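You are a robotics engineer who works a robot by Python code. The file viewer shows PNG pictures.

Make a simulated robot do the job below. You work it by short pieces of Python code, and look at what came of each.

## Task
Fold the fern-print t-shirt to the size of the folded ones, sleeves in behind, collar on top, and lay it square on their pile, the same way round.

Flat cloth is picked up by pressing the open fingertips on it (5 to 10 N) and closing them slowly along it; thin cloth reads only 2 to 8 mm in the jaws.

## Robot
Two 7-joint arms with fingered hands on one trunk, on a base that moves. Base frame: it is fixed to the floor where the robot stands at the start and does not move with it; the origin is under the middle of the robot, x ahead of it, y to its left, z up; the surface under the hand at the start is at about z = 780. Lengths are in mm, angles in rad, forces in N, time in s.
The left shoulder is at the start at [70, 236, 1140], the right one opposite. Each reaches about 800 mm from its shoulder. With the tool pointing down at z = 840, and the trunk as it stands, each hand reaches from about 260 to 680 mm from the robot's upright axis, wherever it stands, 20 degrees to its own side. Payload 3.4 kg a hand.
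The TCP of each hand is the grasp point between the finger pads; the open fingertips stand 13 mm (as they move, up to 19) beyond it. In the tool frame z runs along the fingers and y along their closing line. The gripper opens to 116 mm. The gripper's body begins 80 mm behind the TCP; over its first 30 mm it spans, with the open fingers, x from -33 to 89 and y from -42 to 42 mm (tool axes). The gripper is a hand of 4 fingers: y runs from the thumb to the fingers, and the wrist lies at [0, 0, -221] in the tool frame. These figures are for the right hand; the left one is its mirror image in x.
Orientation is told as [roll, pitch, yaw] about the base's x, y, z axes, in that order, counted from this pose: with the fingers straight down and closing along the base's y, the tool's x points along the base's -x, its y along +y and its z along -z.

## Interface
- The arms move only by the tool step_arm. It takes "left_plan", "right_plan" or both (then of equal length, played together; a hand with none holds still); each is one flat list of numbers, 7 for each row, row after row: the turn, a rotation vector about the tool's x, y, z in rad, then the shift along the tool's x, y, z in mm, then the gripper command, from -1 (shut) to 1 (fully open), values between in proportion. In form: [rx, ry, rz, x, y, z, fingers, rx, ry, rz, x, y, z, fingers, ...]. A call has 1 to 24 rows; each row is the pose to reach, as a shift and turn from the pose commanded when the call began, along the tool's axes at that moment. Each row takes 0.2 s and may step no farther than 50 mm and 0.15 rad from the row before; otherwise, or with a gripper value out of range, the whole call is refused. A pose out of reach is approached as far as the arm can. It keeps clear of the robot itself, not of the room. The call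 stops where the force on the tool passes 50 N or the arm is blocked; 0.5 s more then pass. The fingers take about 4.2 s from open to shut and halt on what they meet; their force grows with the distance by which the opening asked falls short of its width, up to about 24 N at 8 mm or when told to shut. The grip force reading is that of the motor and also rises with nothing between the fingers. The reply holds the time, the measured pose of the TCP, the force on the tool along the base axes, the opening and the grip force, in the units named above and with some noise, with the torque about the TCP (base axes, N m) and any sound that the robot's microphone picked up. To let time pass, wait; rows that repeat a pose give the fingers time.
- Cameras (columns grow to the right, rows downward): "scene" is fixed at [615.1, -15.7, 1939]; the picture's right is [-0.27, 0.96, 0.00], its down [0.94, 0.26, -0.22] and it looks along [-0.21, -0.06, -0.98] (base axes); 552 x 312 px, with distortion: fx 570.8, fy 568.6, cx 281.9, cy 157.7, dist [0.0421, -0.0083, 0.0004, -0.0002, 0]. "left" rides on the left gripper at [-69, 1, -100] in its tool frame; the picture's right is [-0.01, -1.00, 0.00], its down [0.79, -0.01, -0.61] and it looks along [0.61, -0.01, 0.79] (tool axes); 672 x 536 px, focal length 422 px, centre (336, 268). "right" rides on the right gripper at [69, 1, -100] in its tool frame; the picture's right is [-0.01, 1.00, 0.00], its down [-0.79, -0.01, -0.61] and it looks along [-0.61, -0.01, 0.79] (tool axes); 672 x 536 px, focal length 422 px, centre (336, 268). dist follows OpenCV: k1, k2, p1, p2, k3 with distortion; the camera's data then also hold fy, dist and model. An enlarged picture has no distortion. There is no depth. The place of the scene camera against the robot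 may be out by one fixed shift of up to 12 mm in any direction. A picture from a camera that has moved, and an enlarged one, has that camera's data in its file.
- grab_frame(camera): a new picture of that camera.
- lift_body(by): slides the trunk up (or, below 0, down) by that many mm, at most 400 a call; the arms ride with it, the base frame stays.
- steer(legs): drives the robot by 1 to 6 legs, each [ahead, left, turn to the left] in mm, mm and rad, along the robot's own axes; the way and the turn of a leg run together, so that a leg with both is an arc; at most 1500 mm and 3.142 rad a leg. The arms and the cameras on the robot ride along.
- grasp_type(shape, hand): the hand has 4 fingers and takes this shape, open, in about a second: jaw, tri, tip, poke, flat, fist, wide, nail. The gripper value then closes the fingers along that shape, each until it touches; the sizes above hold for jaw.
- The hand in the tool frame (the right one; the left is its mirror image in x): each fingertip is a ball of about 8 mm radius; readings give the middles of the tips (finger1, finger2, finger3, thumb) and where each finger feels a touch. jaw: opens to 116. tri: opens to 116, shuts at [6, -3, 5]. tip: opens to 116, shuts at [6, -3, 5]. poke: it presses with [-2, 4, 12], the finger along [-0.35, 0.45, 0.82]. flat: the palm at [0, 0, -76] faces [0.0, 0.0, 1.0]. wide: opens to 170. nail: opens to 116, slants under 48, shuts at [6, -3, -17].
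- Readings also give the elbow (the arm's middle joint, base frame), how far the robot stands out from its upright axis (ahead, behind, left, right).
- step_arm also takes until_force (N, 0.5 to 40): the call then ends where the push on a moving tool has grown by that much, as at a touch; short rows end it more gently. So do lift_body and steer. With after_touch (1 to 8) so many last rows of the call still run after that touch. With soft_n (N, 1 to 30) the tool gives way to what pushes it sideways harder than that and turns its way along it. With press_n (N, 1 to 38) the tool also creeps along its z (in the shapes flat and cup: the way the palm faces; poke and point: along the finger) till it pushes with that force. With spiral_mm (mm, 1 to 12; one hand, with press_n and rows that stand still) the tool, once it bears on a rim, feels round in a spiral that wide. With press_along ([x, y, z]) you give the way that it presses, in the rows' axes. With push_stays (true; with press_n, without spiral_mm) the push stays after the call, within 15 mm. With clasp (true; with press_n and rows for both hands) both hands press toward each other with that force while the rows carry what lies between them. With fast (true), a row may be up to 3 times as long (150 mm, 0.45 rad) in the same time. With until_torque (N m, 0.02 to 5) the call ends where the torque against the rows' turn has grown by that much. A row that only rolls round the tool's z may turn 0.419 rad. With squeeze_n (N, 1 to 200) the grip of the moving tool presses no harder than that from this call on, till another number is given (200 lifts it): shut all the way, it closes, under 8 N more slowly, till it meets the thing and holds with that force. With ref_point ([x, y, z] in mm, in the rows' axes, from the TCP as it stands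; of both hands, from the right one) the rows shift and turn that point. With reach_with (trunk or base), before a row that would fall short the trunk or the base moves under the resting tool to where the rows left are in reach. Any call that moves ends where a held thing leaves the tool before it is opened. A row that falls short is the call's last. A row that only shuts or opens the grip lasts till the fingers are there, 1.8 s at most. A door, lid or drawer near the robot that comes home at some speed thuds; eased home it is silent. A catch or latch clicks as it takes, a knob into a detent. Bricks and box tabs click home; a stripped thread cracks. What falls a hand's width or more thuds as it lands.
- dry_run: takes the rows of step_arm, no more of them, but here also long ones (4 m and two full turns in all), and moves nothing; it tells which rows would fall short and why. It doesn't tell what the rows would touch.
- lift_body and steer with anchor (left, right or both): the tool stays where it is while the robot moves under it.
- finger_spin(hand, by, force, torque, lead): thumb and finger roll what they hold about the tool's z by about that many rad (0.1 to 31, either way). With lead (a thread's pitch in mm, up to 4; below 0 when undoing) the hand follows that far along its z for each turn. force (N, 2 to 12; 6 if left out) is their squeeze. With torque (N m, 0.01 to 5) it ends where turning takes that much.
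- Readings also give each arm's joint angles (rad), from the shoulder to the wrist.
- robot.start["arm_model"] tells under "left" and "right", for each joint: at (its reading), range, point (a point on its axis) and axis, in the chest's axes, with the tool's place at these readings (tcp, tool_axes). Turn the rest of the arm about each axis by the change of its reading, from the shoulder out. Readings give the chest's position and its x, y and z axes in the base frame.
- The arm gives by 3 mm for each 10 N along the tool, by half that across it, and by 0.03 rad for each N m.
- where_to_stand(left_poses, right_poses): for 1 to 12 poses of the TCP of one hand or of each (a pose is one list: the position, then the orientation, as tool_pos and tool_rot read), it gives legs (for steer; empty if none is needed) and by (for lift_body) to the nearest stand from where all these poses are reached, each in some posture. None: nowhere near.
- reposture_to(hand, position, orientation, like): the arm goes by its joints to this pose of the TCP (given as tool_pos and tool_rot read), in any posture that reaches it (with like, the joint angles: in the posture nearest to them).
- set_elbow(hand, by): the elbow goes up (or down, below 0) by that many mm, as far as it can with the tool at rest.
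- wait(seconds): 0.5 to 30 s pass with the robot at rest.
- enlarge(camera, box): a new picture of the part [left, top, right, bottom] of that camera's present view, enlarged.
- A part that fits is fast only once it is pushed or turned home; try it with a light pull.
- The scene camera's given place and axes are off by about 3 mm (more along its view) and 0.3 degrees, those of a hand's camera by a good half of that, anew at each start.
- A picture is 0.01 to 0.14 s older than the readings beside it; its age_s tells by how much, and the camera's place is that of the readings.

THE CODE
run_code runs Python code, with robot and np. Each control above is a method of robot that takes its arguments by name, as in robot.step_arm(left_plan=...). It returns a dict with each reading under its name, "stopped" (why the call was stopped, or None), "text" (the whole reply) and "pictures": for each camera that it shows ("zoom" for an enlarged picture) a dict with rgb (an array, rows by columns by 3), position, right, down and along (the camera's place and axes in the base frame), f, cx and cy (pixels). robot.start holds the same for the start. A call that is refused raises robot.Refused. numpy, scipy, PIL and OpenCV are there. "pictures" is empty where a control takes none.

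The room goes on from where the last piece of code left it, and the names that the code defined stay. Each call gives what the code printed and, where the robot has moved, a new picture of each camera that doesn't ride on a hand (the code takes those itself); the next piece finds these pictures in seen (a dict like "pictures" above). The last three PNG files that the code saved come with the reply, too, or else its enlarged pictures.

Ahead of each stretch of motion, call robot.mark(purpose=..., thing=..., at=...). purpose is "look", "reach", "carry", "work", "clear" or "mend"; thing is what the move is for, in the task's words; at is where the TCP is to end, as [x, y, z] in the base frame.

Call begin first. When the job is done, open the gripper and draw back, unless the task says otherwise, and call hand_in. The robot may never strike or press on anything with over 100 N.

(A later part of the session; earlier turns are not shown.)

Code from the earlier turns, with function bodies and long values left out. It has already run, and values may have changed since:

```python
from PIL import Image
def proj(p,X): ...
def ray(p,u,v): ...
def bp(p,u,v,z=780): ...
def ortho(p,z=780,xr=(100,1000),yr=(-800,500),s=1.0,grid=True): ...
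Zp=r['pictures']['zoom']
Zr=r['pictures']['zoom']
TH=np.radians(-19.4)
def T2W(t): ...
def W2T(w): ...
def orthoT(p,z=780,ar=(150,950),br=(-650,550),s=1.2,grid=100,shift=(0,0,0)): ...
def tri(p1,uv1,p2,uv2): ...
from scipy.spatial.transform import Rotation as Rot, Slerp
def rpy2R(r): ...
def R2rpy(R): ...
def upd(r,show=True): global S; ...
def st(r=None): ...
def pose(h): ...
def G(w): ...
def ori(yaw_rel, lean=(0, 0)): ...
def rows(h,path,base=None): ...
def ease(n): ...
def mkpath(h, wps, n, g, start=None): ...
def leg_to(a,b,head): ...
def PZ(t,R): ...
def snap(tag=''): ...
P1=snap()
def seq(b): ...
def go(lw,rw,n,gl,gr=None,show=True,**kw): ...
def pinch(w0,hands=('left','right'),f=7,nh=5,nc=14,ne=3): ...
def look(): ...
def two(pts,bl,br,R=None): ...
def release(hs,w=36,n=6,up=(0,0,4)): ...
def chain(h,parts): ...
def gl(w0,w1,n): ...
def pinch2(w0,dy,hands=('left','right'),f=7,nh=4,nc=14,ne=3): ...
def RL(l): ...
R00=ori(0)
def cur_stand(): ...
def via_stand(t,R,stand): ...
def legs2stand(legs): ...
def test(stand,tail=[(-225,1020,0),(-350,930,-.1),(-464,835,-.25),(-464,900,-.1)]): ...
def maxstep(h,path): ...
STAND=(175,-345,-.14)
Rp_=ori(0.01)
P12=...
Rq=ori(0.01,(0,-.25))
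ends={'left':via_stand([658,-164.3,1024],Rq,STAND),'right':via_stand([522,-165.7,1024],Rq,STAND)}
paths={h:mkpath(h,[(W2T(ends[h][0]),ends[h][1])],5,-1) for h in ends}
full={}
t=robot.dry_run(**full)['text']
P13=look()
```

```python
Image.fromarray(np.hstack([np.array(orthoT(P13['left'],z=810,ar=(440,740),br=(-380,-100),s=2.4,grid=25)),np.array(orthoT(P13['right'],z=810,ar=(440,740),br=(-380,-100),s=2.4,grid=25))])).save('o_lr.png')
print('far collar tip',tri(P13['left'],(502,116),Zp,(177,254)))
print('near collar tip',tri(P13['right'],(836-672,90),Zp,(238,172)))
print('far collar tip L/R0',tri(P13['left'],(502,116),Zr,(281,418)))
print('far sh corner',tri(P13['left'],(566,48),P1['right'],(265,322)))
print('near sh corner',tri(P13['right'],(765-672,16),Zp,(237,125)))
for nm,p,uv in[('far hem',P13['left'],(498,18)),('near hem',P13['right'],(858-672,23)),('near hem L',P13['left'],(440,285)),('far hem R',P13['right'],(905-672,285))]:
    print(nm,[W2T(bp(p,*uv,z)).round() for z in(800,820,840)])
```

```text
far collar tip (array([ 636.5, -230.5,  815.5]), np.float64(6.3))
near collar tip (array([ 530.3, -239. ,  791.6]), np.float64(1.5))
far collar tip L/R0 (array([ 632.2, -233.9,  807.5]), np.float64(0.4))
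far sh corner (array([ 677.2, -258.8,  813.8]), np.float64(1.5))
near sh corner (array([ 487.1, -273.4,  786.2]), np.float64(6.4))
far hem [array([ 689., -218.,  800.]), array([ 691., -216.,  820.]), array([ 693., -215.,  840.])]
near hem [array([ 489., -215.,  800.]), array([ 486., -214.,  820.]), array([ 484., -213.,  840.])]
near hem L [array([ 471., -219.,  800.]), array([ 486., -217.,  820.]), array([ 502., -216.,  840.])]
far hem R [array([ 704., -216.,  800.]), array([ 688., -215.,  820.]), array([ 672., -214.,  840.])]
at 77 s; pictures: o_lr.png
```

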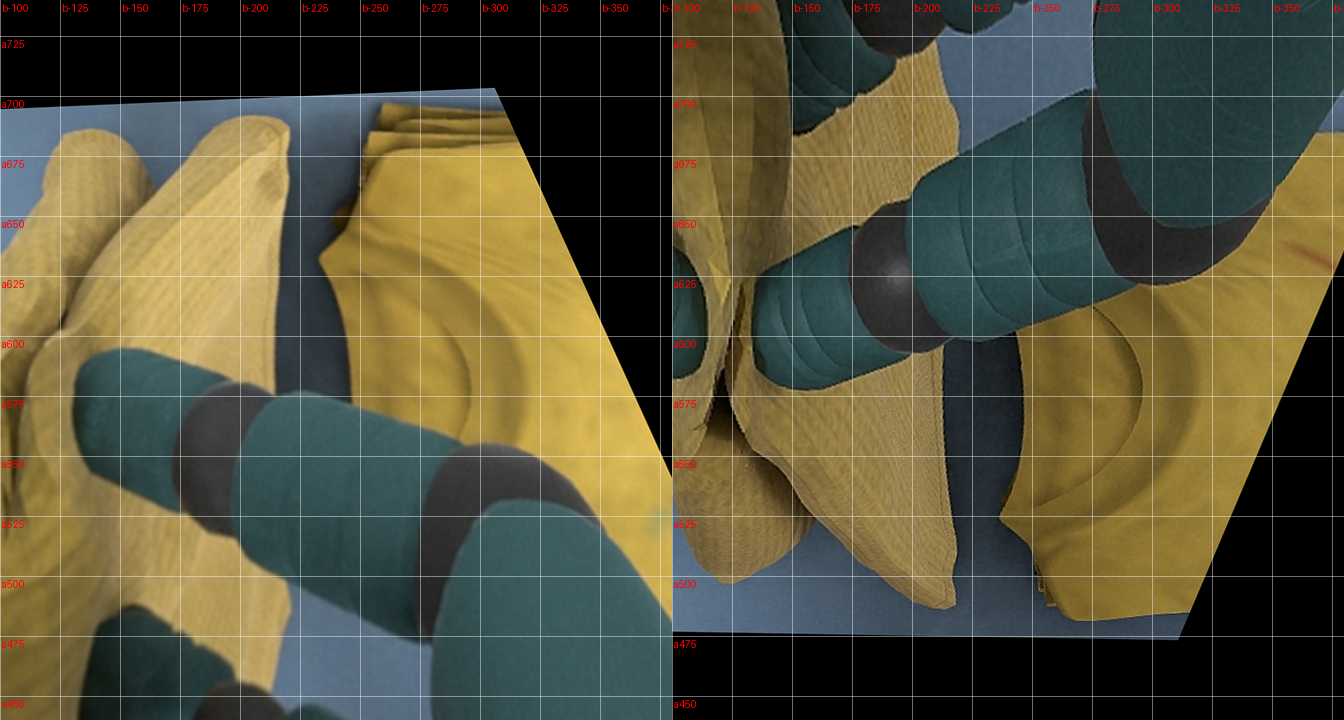

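```python
robot.mark(purpose='carry',thing='folded fern-print t-shirt onto the pile',at=[float(x) for x in T2W([654,-446,843])])
Rq=ori(0.015,(0,-.25))
pts=[(-184,1008),(-230,1001),(-280,983),(-340,930),(-398,877),(-430,852),(-446,843)]
lw=[([654.5,b+1,z],Rq) for b,z in pts]; rw=[([518.5,b-1,z],Rq) for b,z in pts]
t=robot.dry_run(left_plan=rows('left',mkpath('left',lw,24,-1)),right_plan=rows('right',mkpath('right',rw,24,-1)))['text']; print(t)
if t.startswith('every row'):
    r=go(lw,rw,24,-1)
    P14=look()
    orthoT(P14['scene'],z=825,ar=(400,780),br=(-560,-130),s=2.5,grid=25).save('o_s.png')
    Image.fromarray(np.hstack([np.array(orthoT(P14['left'],z=828,ar=(440,740),br=(-520,-200),s=2.2,grid=25)),np.array(orthoT(P14['right'],z=828,ar=(440,740),br=(-520,-200),s=2.2,grid=25))])).save('o_lr.png')
```

```text
every row is in reach
left fingertips at the last pose, as now bent (base frame): [[491.0, -633.0, 844.0], [455.0, -620.0, 843.0], [449.0, -639.0, 839.0], [484.0, -651.0, 839.0]]
right fingertips at the last pose, as now bent (base frame): [[325.0, -579.0, 843.0], [362.0, -589.0, 843.0], [356.0, -607.0, 839.0], [321.0, -596.0, 838.0]]
t 82.8 stopped None base [42.3, -386.8, -0.479] chest z 1140.1
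  left T [ 653.7 -445.7  843.9] rot [0.25, -0.002, -0.323] F [0.9, 1.2, 2.0] w 14.3 gf 24.1 q [1.546, -0.14, -1.84, 0.969, -1.522, 1.574, -0.309]
  right T [ 517.9 -447.7  843.8] rot [0.255, -0.003, -0.325] F [1.0, 1.0, 1.0] w 14.1 gf 23.9 q [1.546, 0.7, -1.819, 2.122, 1.487, -1.114, -0.309]
at 83 s; pictures: scene, lr.png, o_s.png, o_lr.png
```

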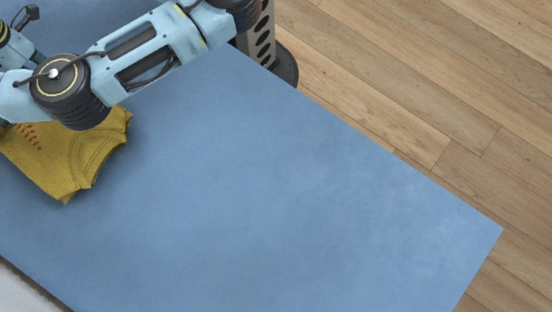

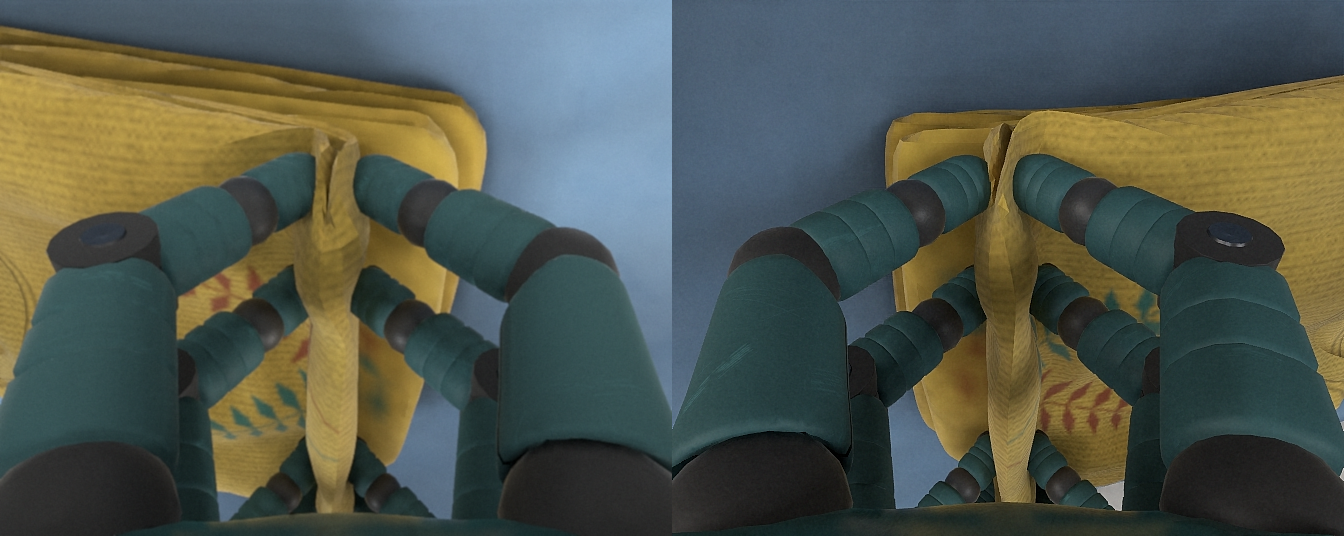

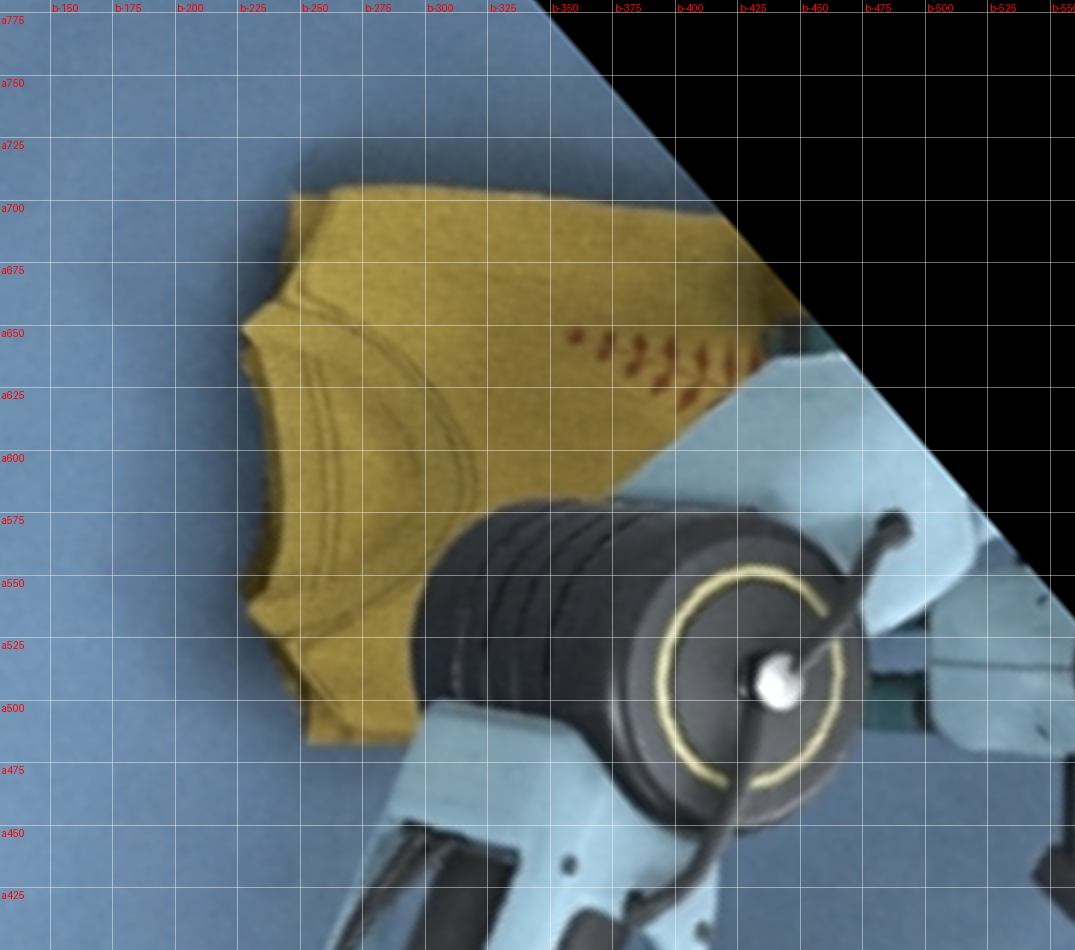

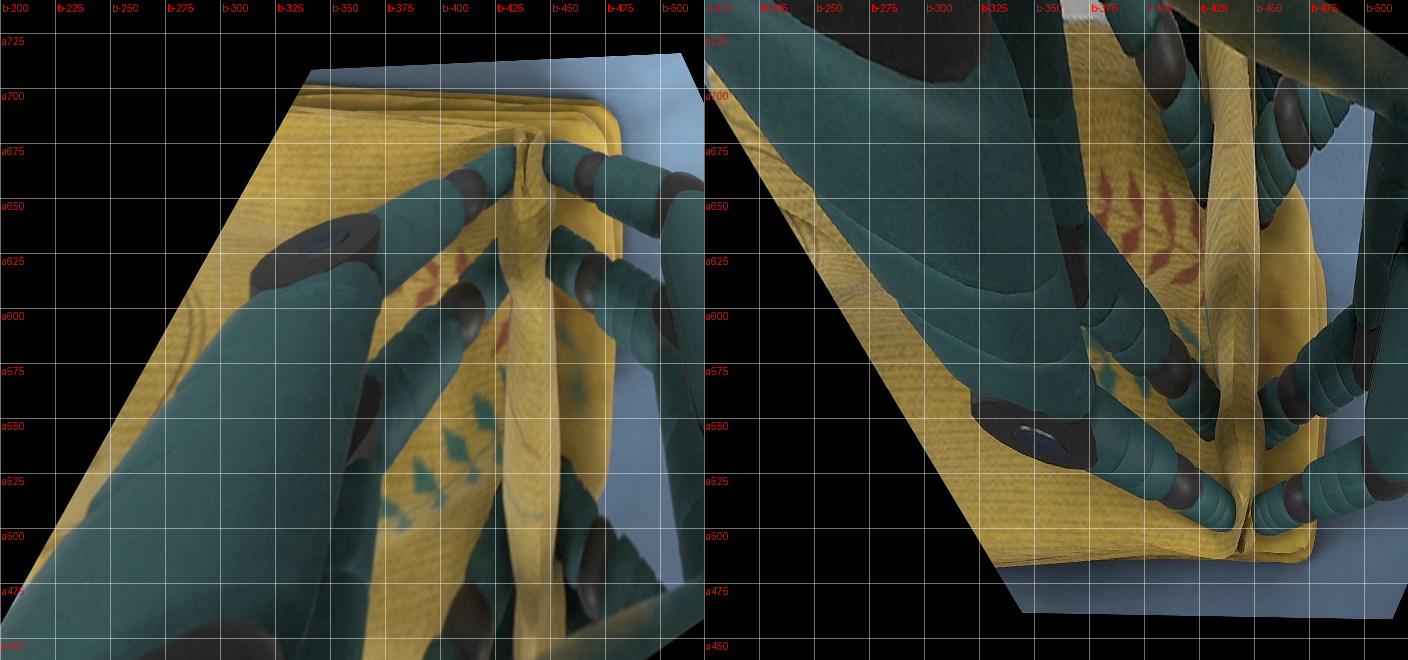

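```python
Z14=robot.enlarge(camera='scene',box=[0,95,200,210])['pictures']['zoom']
Image.fromarray(Z14['rgb']).resize((1380,int(Z14['rgb'].shape[0]*2.5)),Image.LANCZOS).save('z2.png')
Z14b=robot.enlarge(camera='scene',box=[10,140,130,210])['pictures']['zoom']
Image.fromarray(Z14b['rgb']).resize((1380,int(Z14b['rgb'].shape[0]*2.5)),Image.LANCZOS).save('z3.png')
a=robot.enlarge(camera='right',box=[390,20,672,245])['pictures']['zoom']['rgb']
b=robot.enlarge(camera='left',box=[0,0,300,240])['pictures']['zoom']['rgb']
Image.fromarray(np.hstack([b[:530],a[:530]])).save('z1.png')
```

```text
at 87 s; pictures: z2.png, z3.png, z1.png
```

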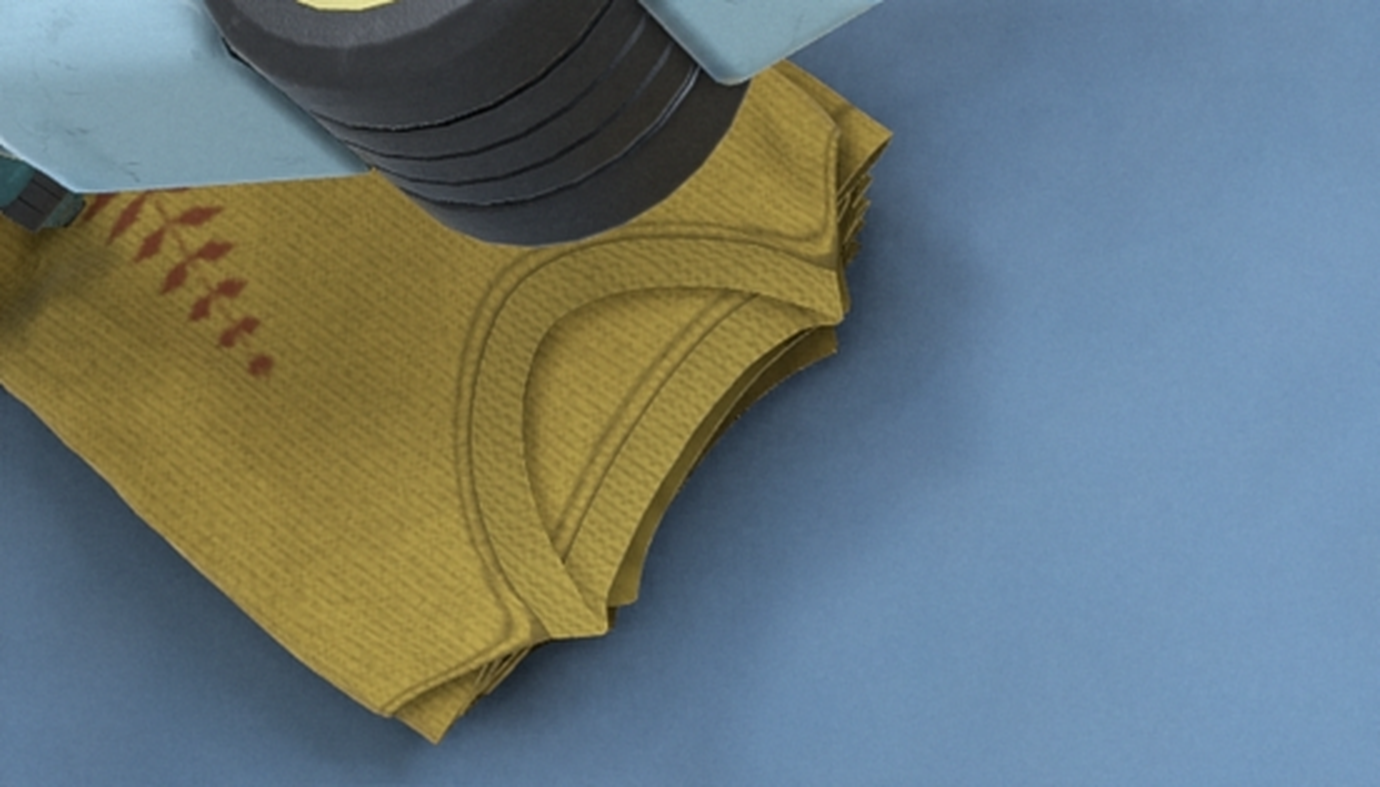

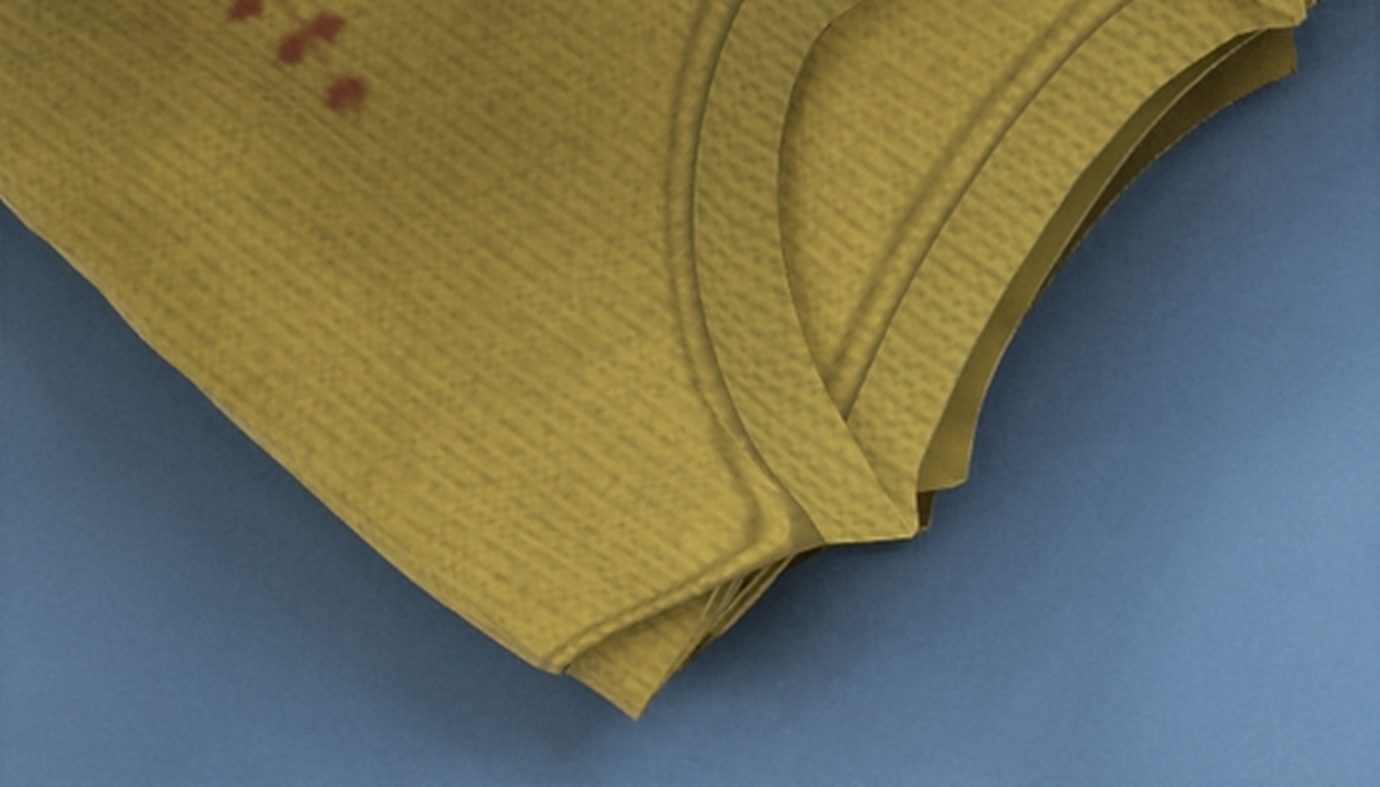

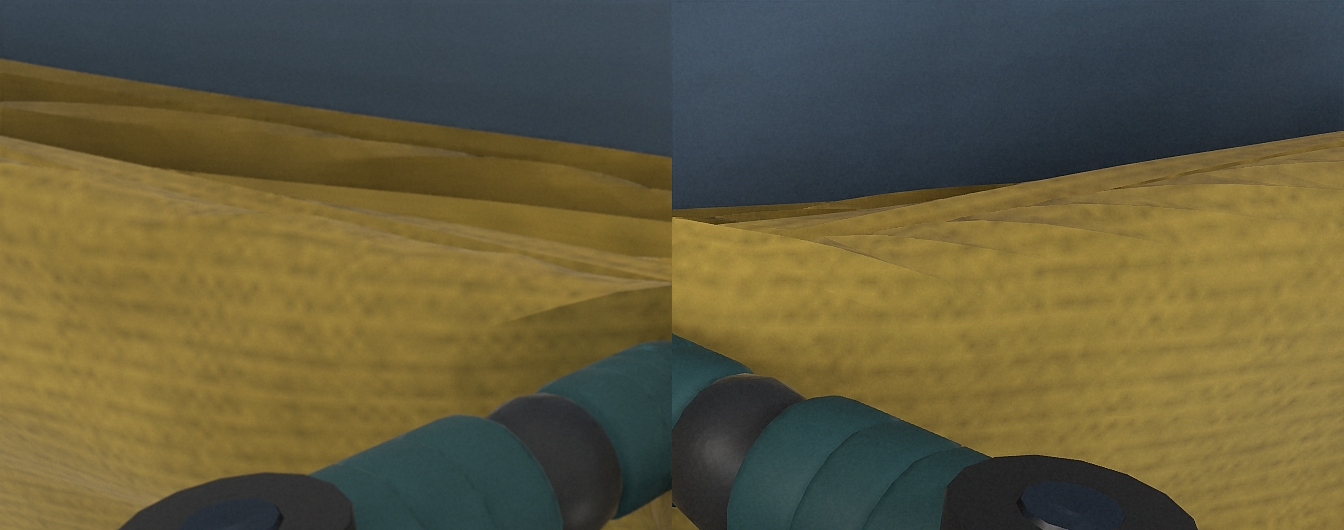

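```python
robot.mark(purpose='clear',thing='folded fern-print t-shirt on the pile',at=[float(x) for x in T2W([654,-462,853])])
pl=chain('left',[([([654,-451.5,844],Rq)],2,-1),([([654,-461,853],Rq)],9,gl(0,52,9))])
pr=chain('right',[([([518,-453.5,844],Rq)],2,-1),([([518,-463,853],Rq)],9,gl(0,52,9))])
t=robot.dry_run(left_plan=rows('left',pl),right_plan=rows('right',pr))['text']; print(t)
if t.startswith('every row'):
    r=upd(robot.step_arm(left_plan=rows('left',pl),right_plan=rows('right',pr)))
    P15=look()
    orthoT(P15['scene'],z=830,ar=(400,780),br=(-560,-130),s=2.5,grid=25).save('o_s.png')
```

```text
every row is in reach
left fingertips at the last pose, as now bent (base frame): [[486.0, -648.0, 853.0], [450.0, -634.0, 852.0], [444.0, -654.0, 847.0], [479.0, -666.0, 848.0]]
right fingertips at the last pose, as now bent (base frame): [[320.0, -594.0, 852.0], [357.0, -603.0, 852.0], [351.0, -622.0, 848.0], [316.0, -611.0, 848.0]]
t 90.3 stopped None base [42.3, -386.8, -0.481] chest z 1140.1
  left T [ 654.8 -459.8  851.9] rot [0.248, -0.003, -0.323] F [1.1, -0.5, 0.8] w 51.3 gf 0.1 q [1.548, -0.197, -1.827, 0.887, -1.513, 1.592, -0.333]
  right T [ 518.5 -461.2  852.4] rot [0.246, -0.007, -0.325] F [0.1, -0.3, -0.1] w 51.3 gf 0.1 q [1.566, 0.749, -1.806, 2.147, 1.506, -1.136, -0.337]
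at 90 s; pictures: scene, lr.png, o_s.png
```

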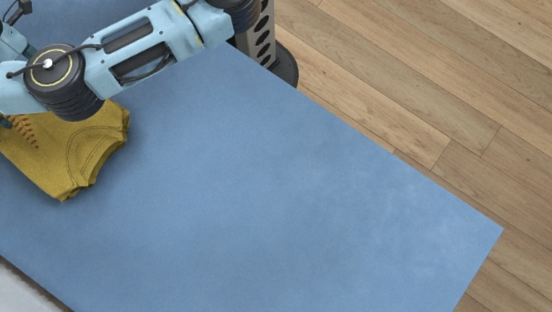

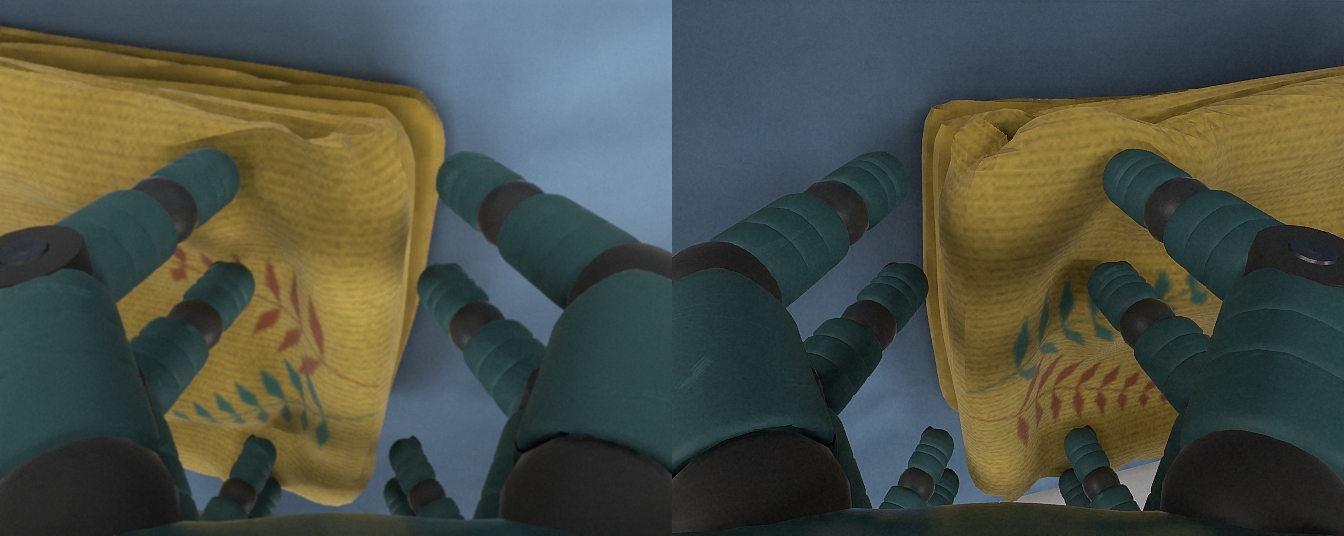

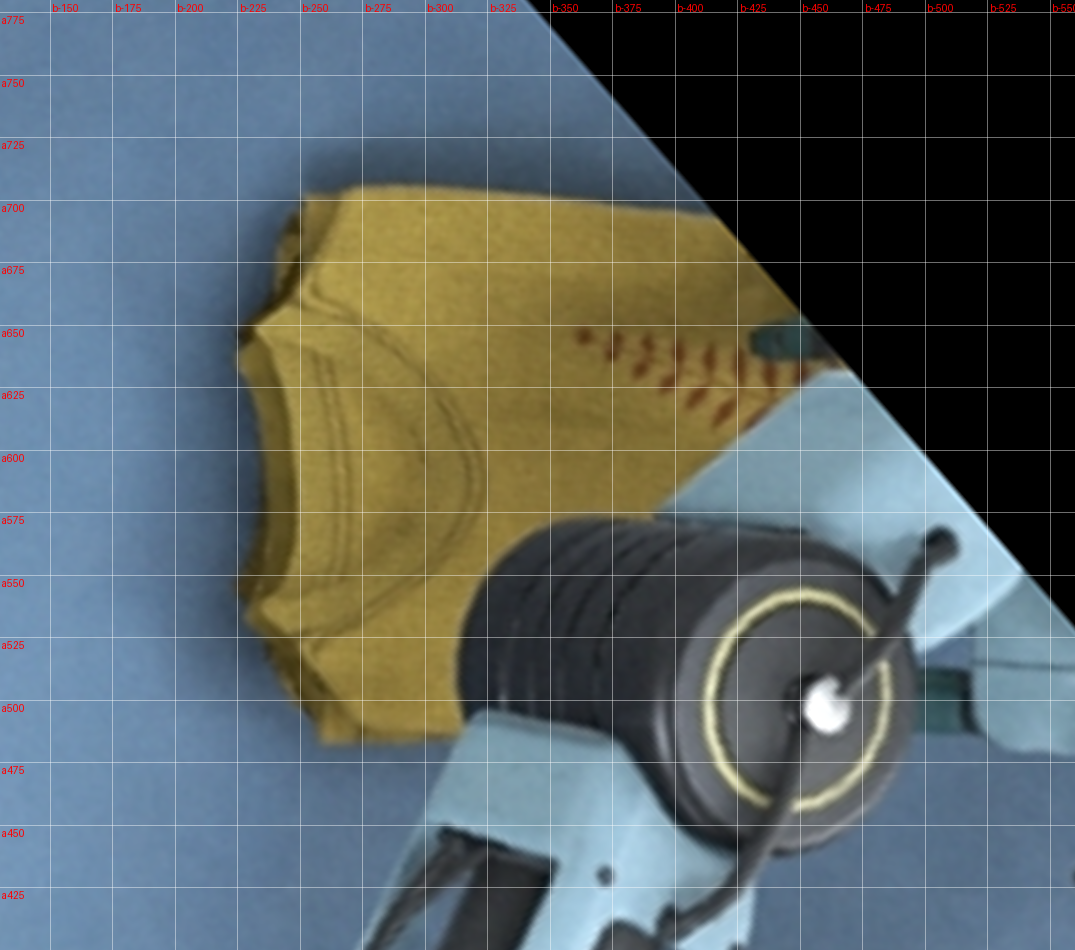

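```python
robot.mark(purpose='clear',thing='folded fern-print t-shirt on the pile',at=[float(x) for x in T2W([650,-415,965])])
r=go([([654,-460,890],ori(.015,(0,-.18))),([650,-415,965],R00)],[([518,-462,890],ori(.015,(0,-.18))),([510,-430,965],R00)],8,G(90))
P16=look()
Image.fromarray(np.hstack([np.array(orthoT(P16['left'],z=835,ar=(440,740),br=(-540,-200),s=2.0,grid=25)),np.array(orthoT(P16['right'],z=835,ar=(440,740),br=(-540,-200),s=2.0,grid=25))])).save('o_lr.png')
```

```text
t 93.2 stopped None base [42.3, -386.8, -0.479] chest z 1139.7
  left T [ 649.9 -414.8  965.1] rot [0.002, 0.0, -0.344] F [-0.1, -1.1, 0.7] w 90.8 gf 0.1 q [1.733, 0.241, -1.63, 1.426, -1.415, 1.574, -0.255]
  right T [ 509.7 -429.5  964.6] rot [-0.002, 0.002, -0.335] F [-0.1, -0.1, -0.2] w 90.8 gf 0.1 q [1.827, 0.464, -1.648, 2.061, 1.791, -1.499, -0.134]
at 93 s; pictures: scene, lr.png, o_lr.png
```

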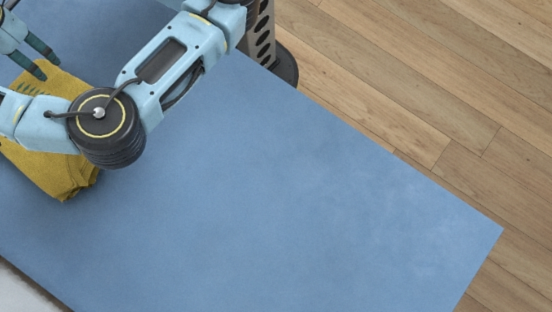

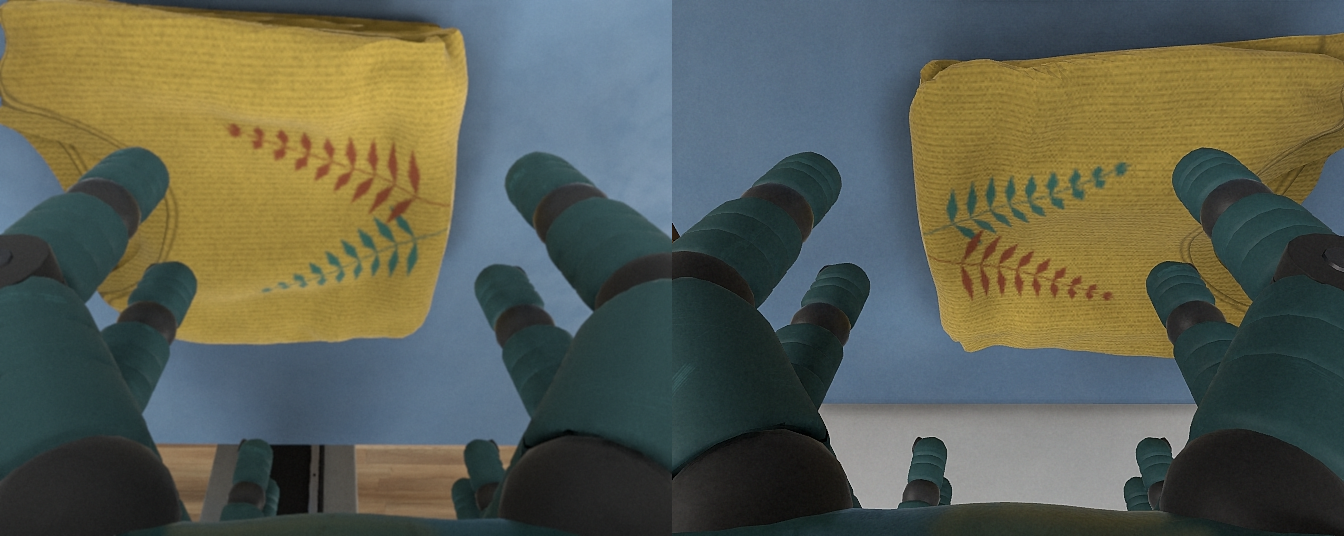

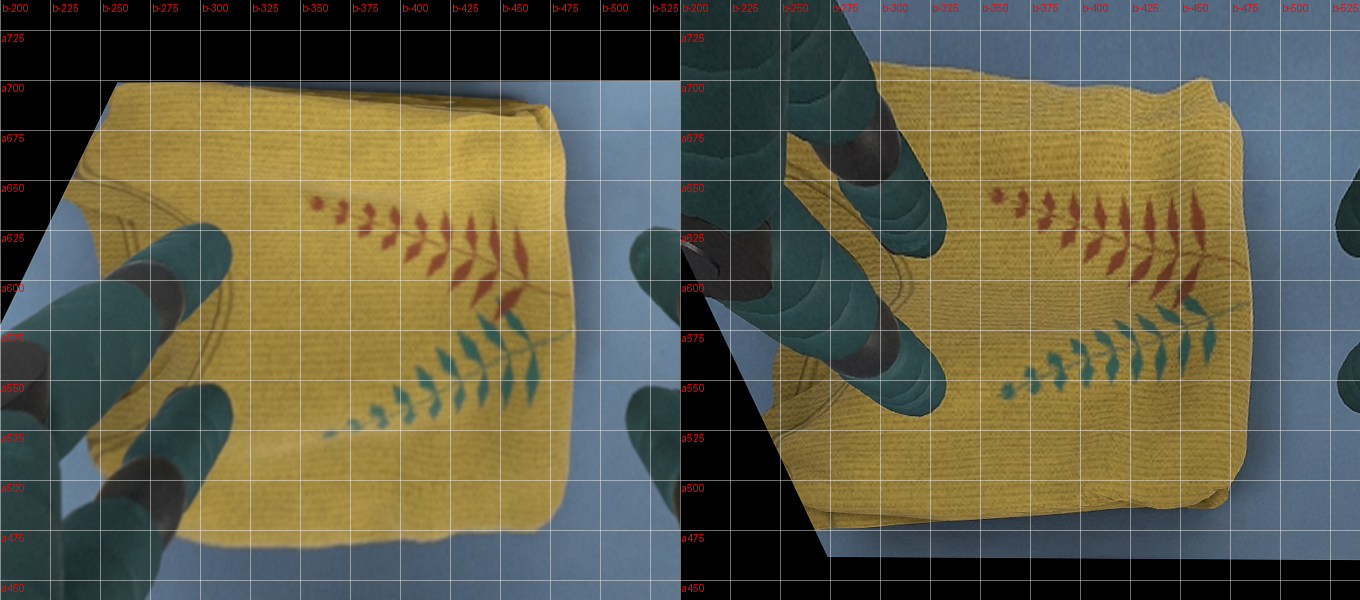

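```python
Lc,Rc=P16['left'],P16['right']
def pt(aL,bL,aR,bR):
    return tri(Lc,proj(Lc,T2W([aL,bL,835]))[0],Rc,proj(Rc,T2W([aR,bR,835]))[0])
print('green tip',pt(523,-365,545,-364)); print('red tip',pt(639,-358,643,-358))
print('green low leaf',pt(536,-465,556,-464)); print('red low leaf',pt(627,-458,646,-457))
print('leaf cross',pt(580,-449,587,-448)); print('red stem end',pt(592,-484,606,-483))
print('neck',pt(586,-315,594,-316))
from scipy import ndimage as ndi
zs=np.arange(815,875,1.5); sc=[]
def nrm(im):
    g=np.array(im).astype(float); g=np.log(g[...,1]+5); g=ndi.gaussian_filter(g,0.8)-ndi.gaussian_filter(g,5); return g
for z in zs:
    a=nrm(orthoT(Lc,z=z,ar=(460,720),br=(-500,-230),s=2,grid=0)); b=nrm(orthoT(Rc,z=z,ar=(460,720),br=(-500,-230),s=2,grid=0))
    f=lambda x:ndi.gaussian_filter(x,12); sc.append(f(a*b)/np.sqrt(f(a*a)*f(b*b)+1e-12))
sc=np.array(sc); H=zs[sc.argmax(0)]; C=sc.max(0)
for i in range(40,500,40): print(720-i//2,[int(H[i,j]) if C[i,j]>.3 else 0 for j in range(40,520,40)])
print([-230-j//2 for j in range(40,520,40)])
a=robot.enlarge(camera='right',box=[220,20,672,380])['pictures']['zoom']['rgb']
b=robot.enlarge(camera='left',box=[0,0,480,380])['pictures']['zoom']['rgb']
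Image.fromarray(np.hstack([b[:525],a[:525]])).save('z1.png')
```

```text
green tip (array([ 537.4, -368.7,  852. ]), np.float64(0.1))
red tip (array([ 640.2, -358.9,  838.3]), np.float64(0.2))
green low leaf (array([ 548.3, -461.6,  850.5]), np.float64(0.0))
red low leaf (array([ 632.9, -455.2,  849.8]), np.float64(0.0))
leaf cross (array([ 583.4, -447.8,  840.7]), np.float64(0.6))
red stem end (array([ 598.1, -480.5,  846.1]), np.float64(0.3))
neck (array([ 589.9, -318.4,  841.5]), np.float64(1.3))
700 [825, 0, 0, 842, 840, 839, 836, 833, 833, 831, 0, 0]
680 [0, 0, 0, 0, 0, 0, 0, 842, 0, 0, 0, 836]
660 [0, 0, 0, 0, 0, 0, 0, 852, 854, 0, 0, 839]
640 [0, 0, 0, 0, 872, 837, 837, 839, 839, 840, 842, 852]
620 [0, 0, 0, 0, 0, 0, 837, 837, 836, 837, 842, 843]
600 [0, 0, 0, 0, 0, 0, 834, 834, 836, 836, 840, 848]
580 [0, 864, 848, 0, 0, 0, 0, 0, 0, 842, 840, 846]
560 [0, 0, 0, 0, 0, 830, 0, 854, 852, 848, 849, 849]
540 [873, 0, 0, 0, 869, 0, 852, 851, 849, 848, 848, 851]
520 [0, 0, 0, 0, 0, 0, 0, 0, 0, 0, 0, 849]
500 [0, 0, 0, 0, 836, 830, 0, 0, 0, 0, 0, 848]
480 [0, 858, 0, 0, 845, 846, 846, 846, 848, 845, 845, 0]
[-250, -270, -290, -310, -330, -350, -370, -390, -410, -430, -450, -470]
at 93 s; pictures: z1.png
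```

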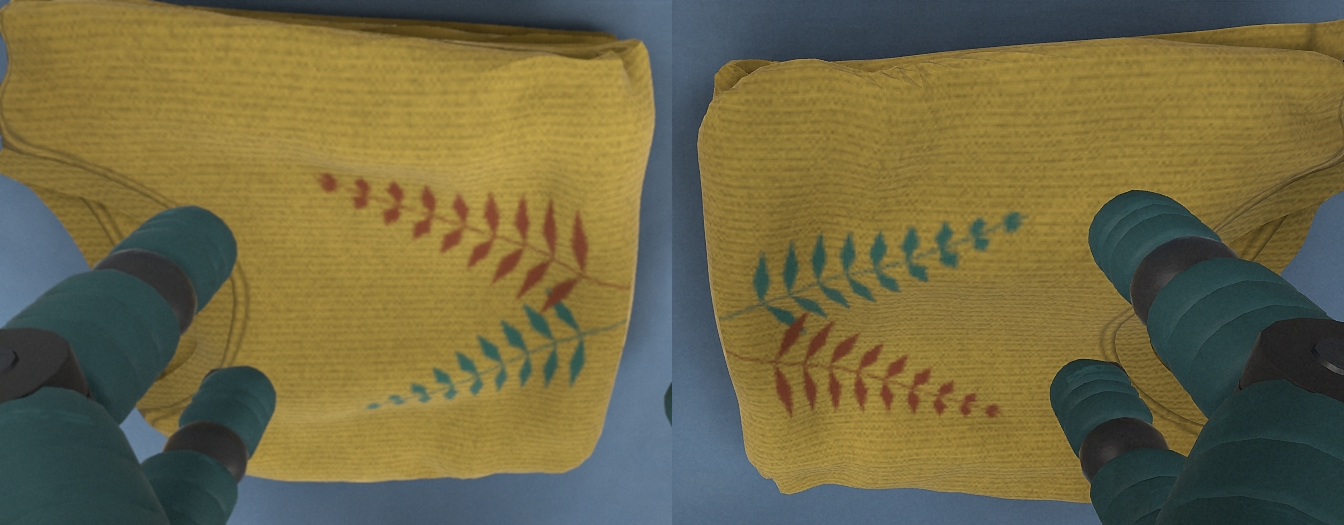

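```python
robot.mark(purpose='clear',thing='folded fern-print t-shirt on the pile',at=[float(x) for x in T2W([520,-70,1020])])
Rb=ori(-.14)
lw=[([620,-250,1005],R00),([520,-70,1020],Rb)]; rw=[([450,-560,1010],Rb)]
t=robot.dry_run(left_plan=rows('left',mkpath('left',lw,14,1)),right_plan=rows('right',mkpath('right',rw,14,1)))['text']; print(t)
if t.startswith('every row'):
    r=go(lw,rw,14,1)
    P17=look()
    Zf=robot.enlarge(camera='scene',box=[0,45,150,215])['pictures']['zoom']
    Image.fromarray(np.hstack([np.array(orthoT(Zp,z=812,ar=(440,740),br=(-520,-200),s=2.2,grid=25)),np.array(orthoT(Zf,z=840,ar=(440,740),br=(-520,-200),s=2.2,grid=25))])).save('cmp.png')
    Image.fromarray(Zf['rgb']).resize((1380,int(Zf['rgb'].shape[0]*2.5)),Image.LANCZOS).save('z2.png')
```

```text
every row is in reach
left fingertips at the last pose, as now bent (base frame): [[506.0, -201.0, 1015.0], [472.0, -184.0, 1015.0], [425.0, -277.0, 1015.0], [457.0, -294.0, 1015.0]]
right fingertips at the last pose, as now bent (base frame): [[246.0, -623.0, 1005.0], [280.0, -640.0, 1005.0], [231.0, -734.0, 1005.0], [198.0, -717.0, 1005.0]]
t 97.3 stopped None base [42.3, -386.8, -0.481] chest z 1139.4
  left T [ 518.1  -70.2 1019.7] rot [-0.002, -0.002, -0.476] F [-0.2, 0.2, 0.5] w 115.7 gf 0.2 q [1.89, 1.632, -1.48, 2.374, -1.281, 1.862, -0.784]
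  right T [ 450.3 -560.9 1009.7] rot [0.004, -0.002, -0.476] F [0.3, 0.1, -0.3] w 116.0 gf 0.1 q [1.934, 1.058, -1.56, 2.412, 1.932, -1.649, -0.202]
at 97 s; pictures: scene, lr.png, cmp.png, z2.png
```

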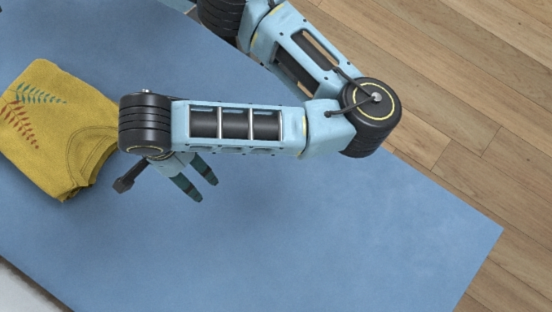

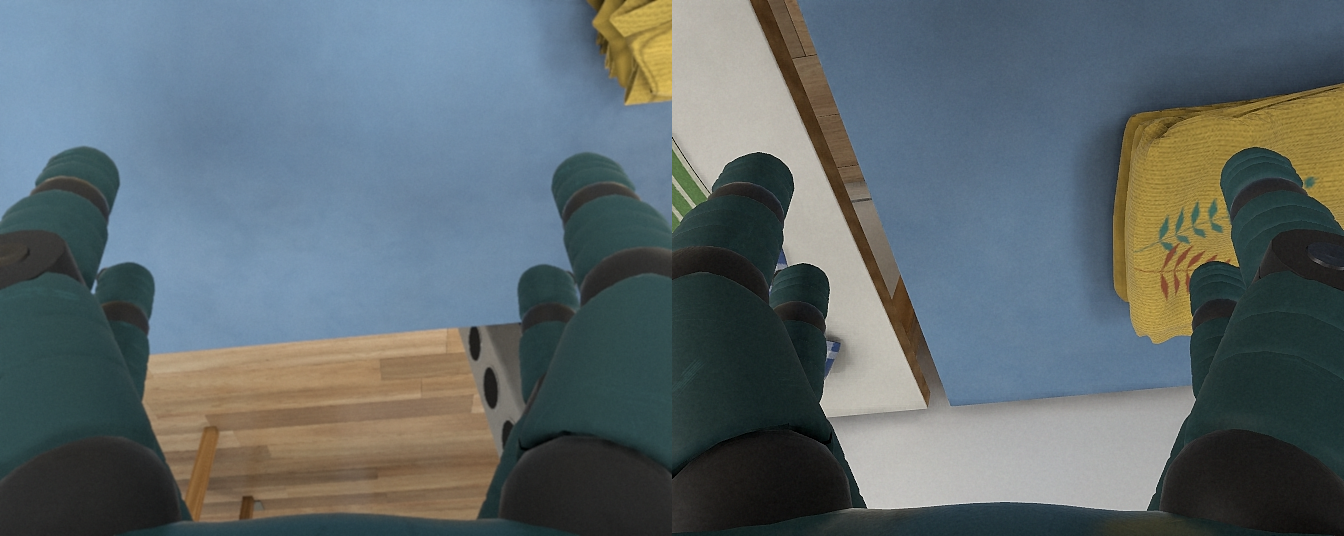

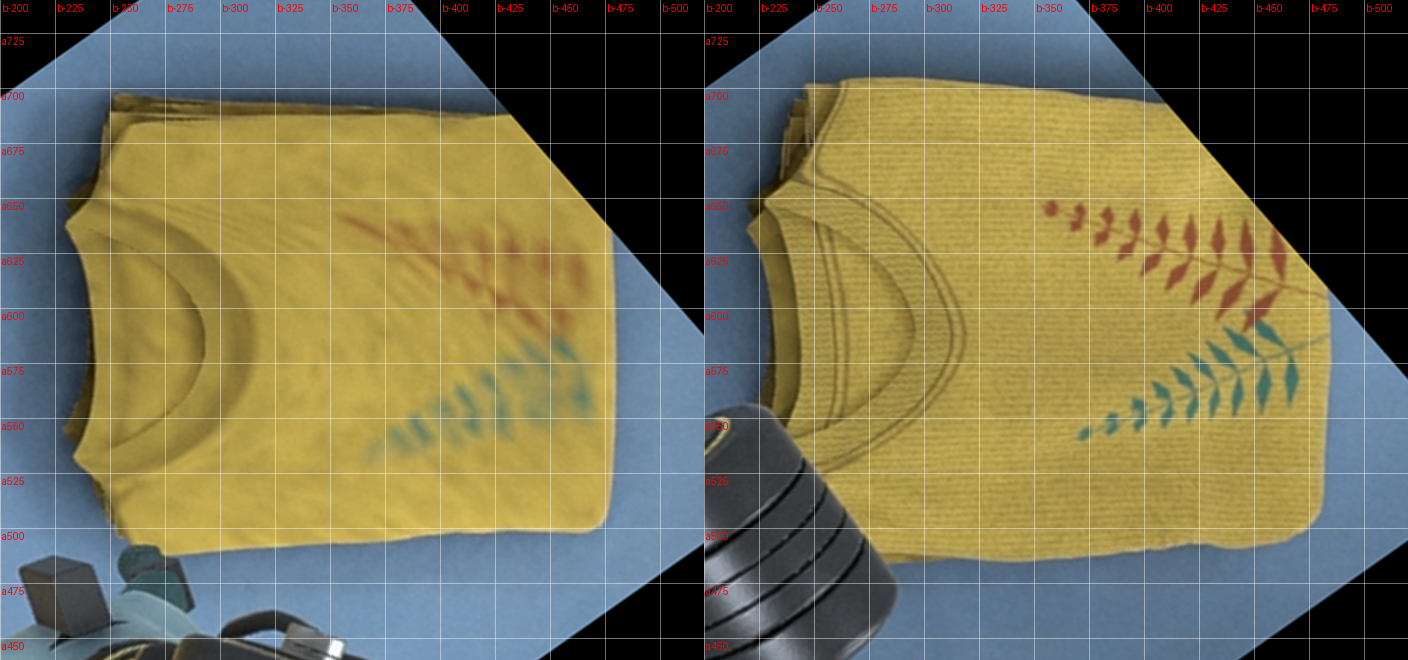

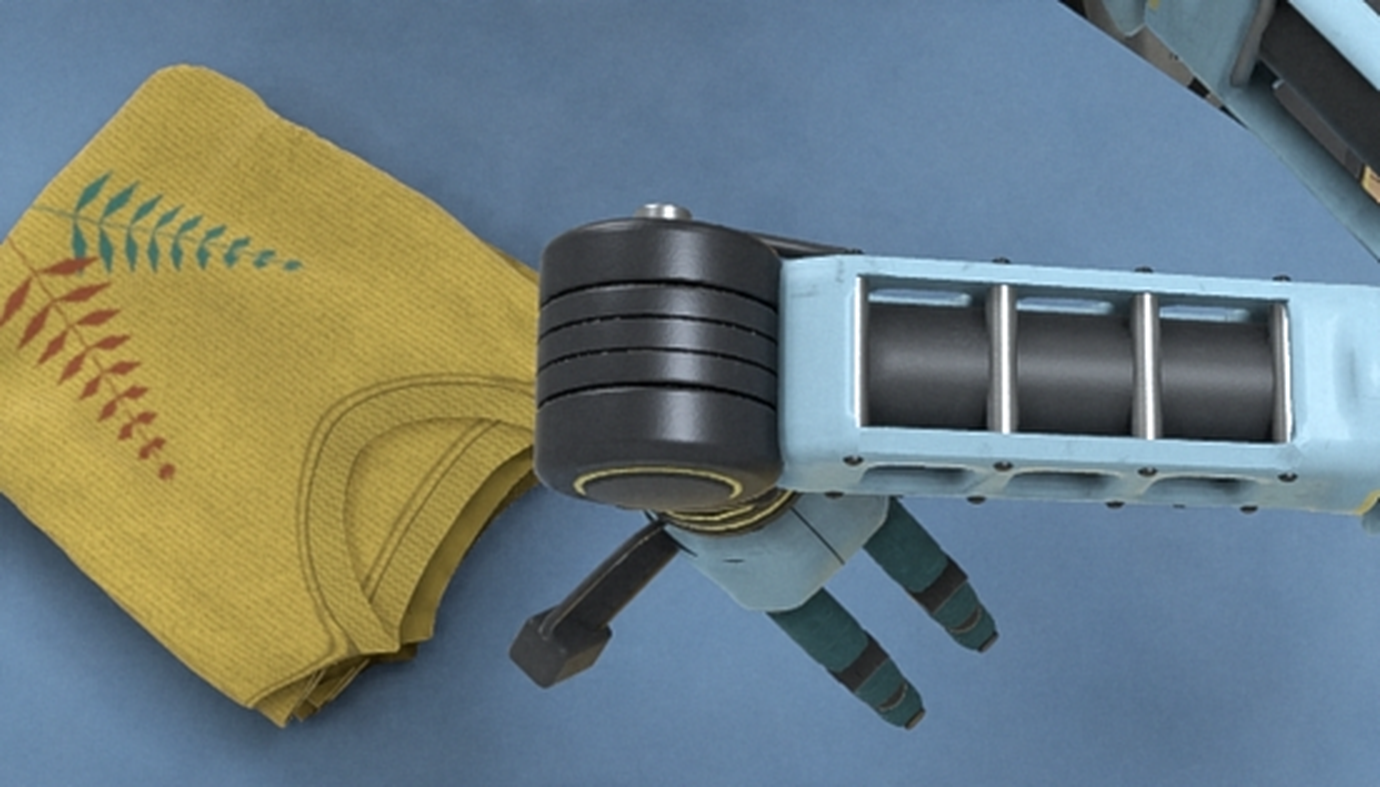

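Request:
hand_in()

```text
Handed in.
```

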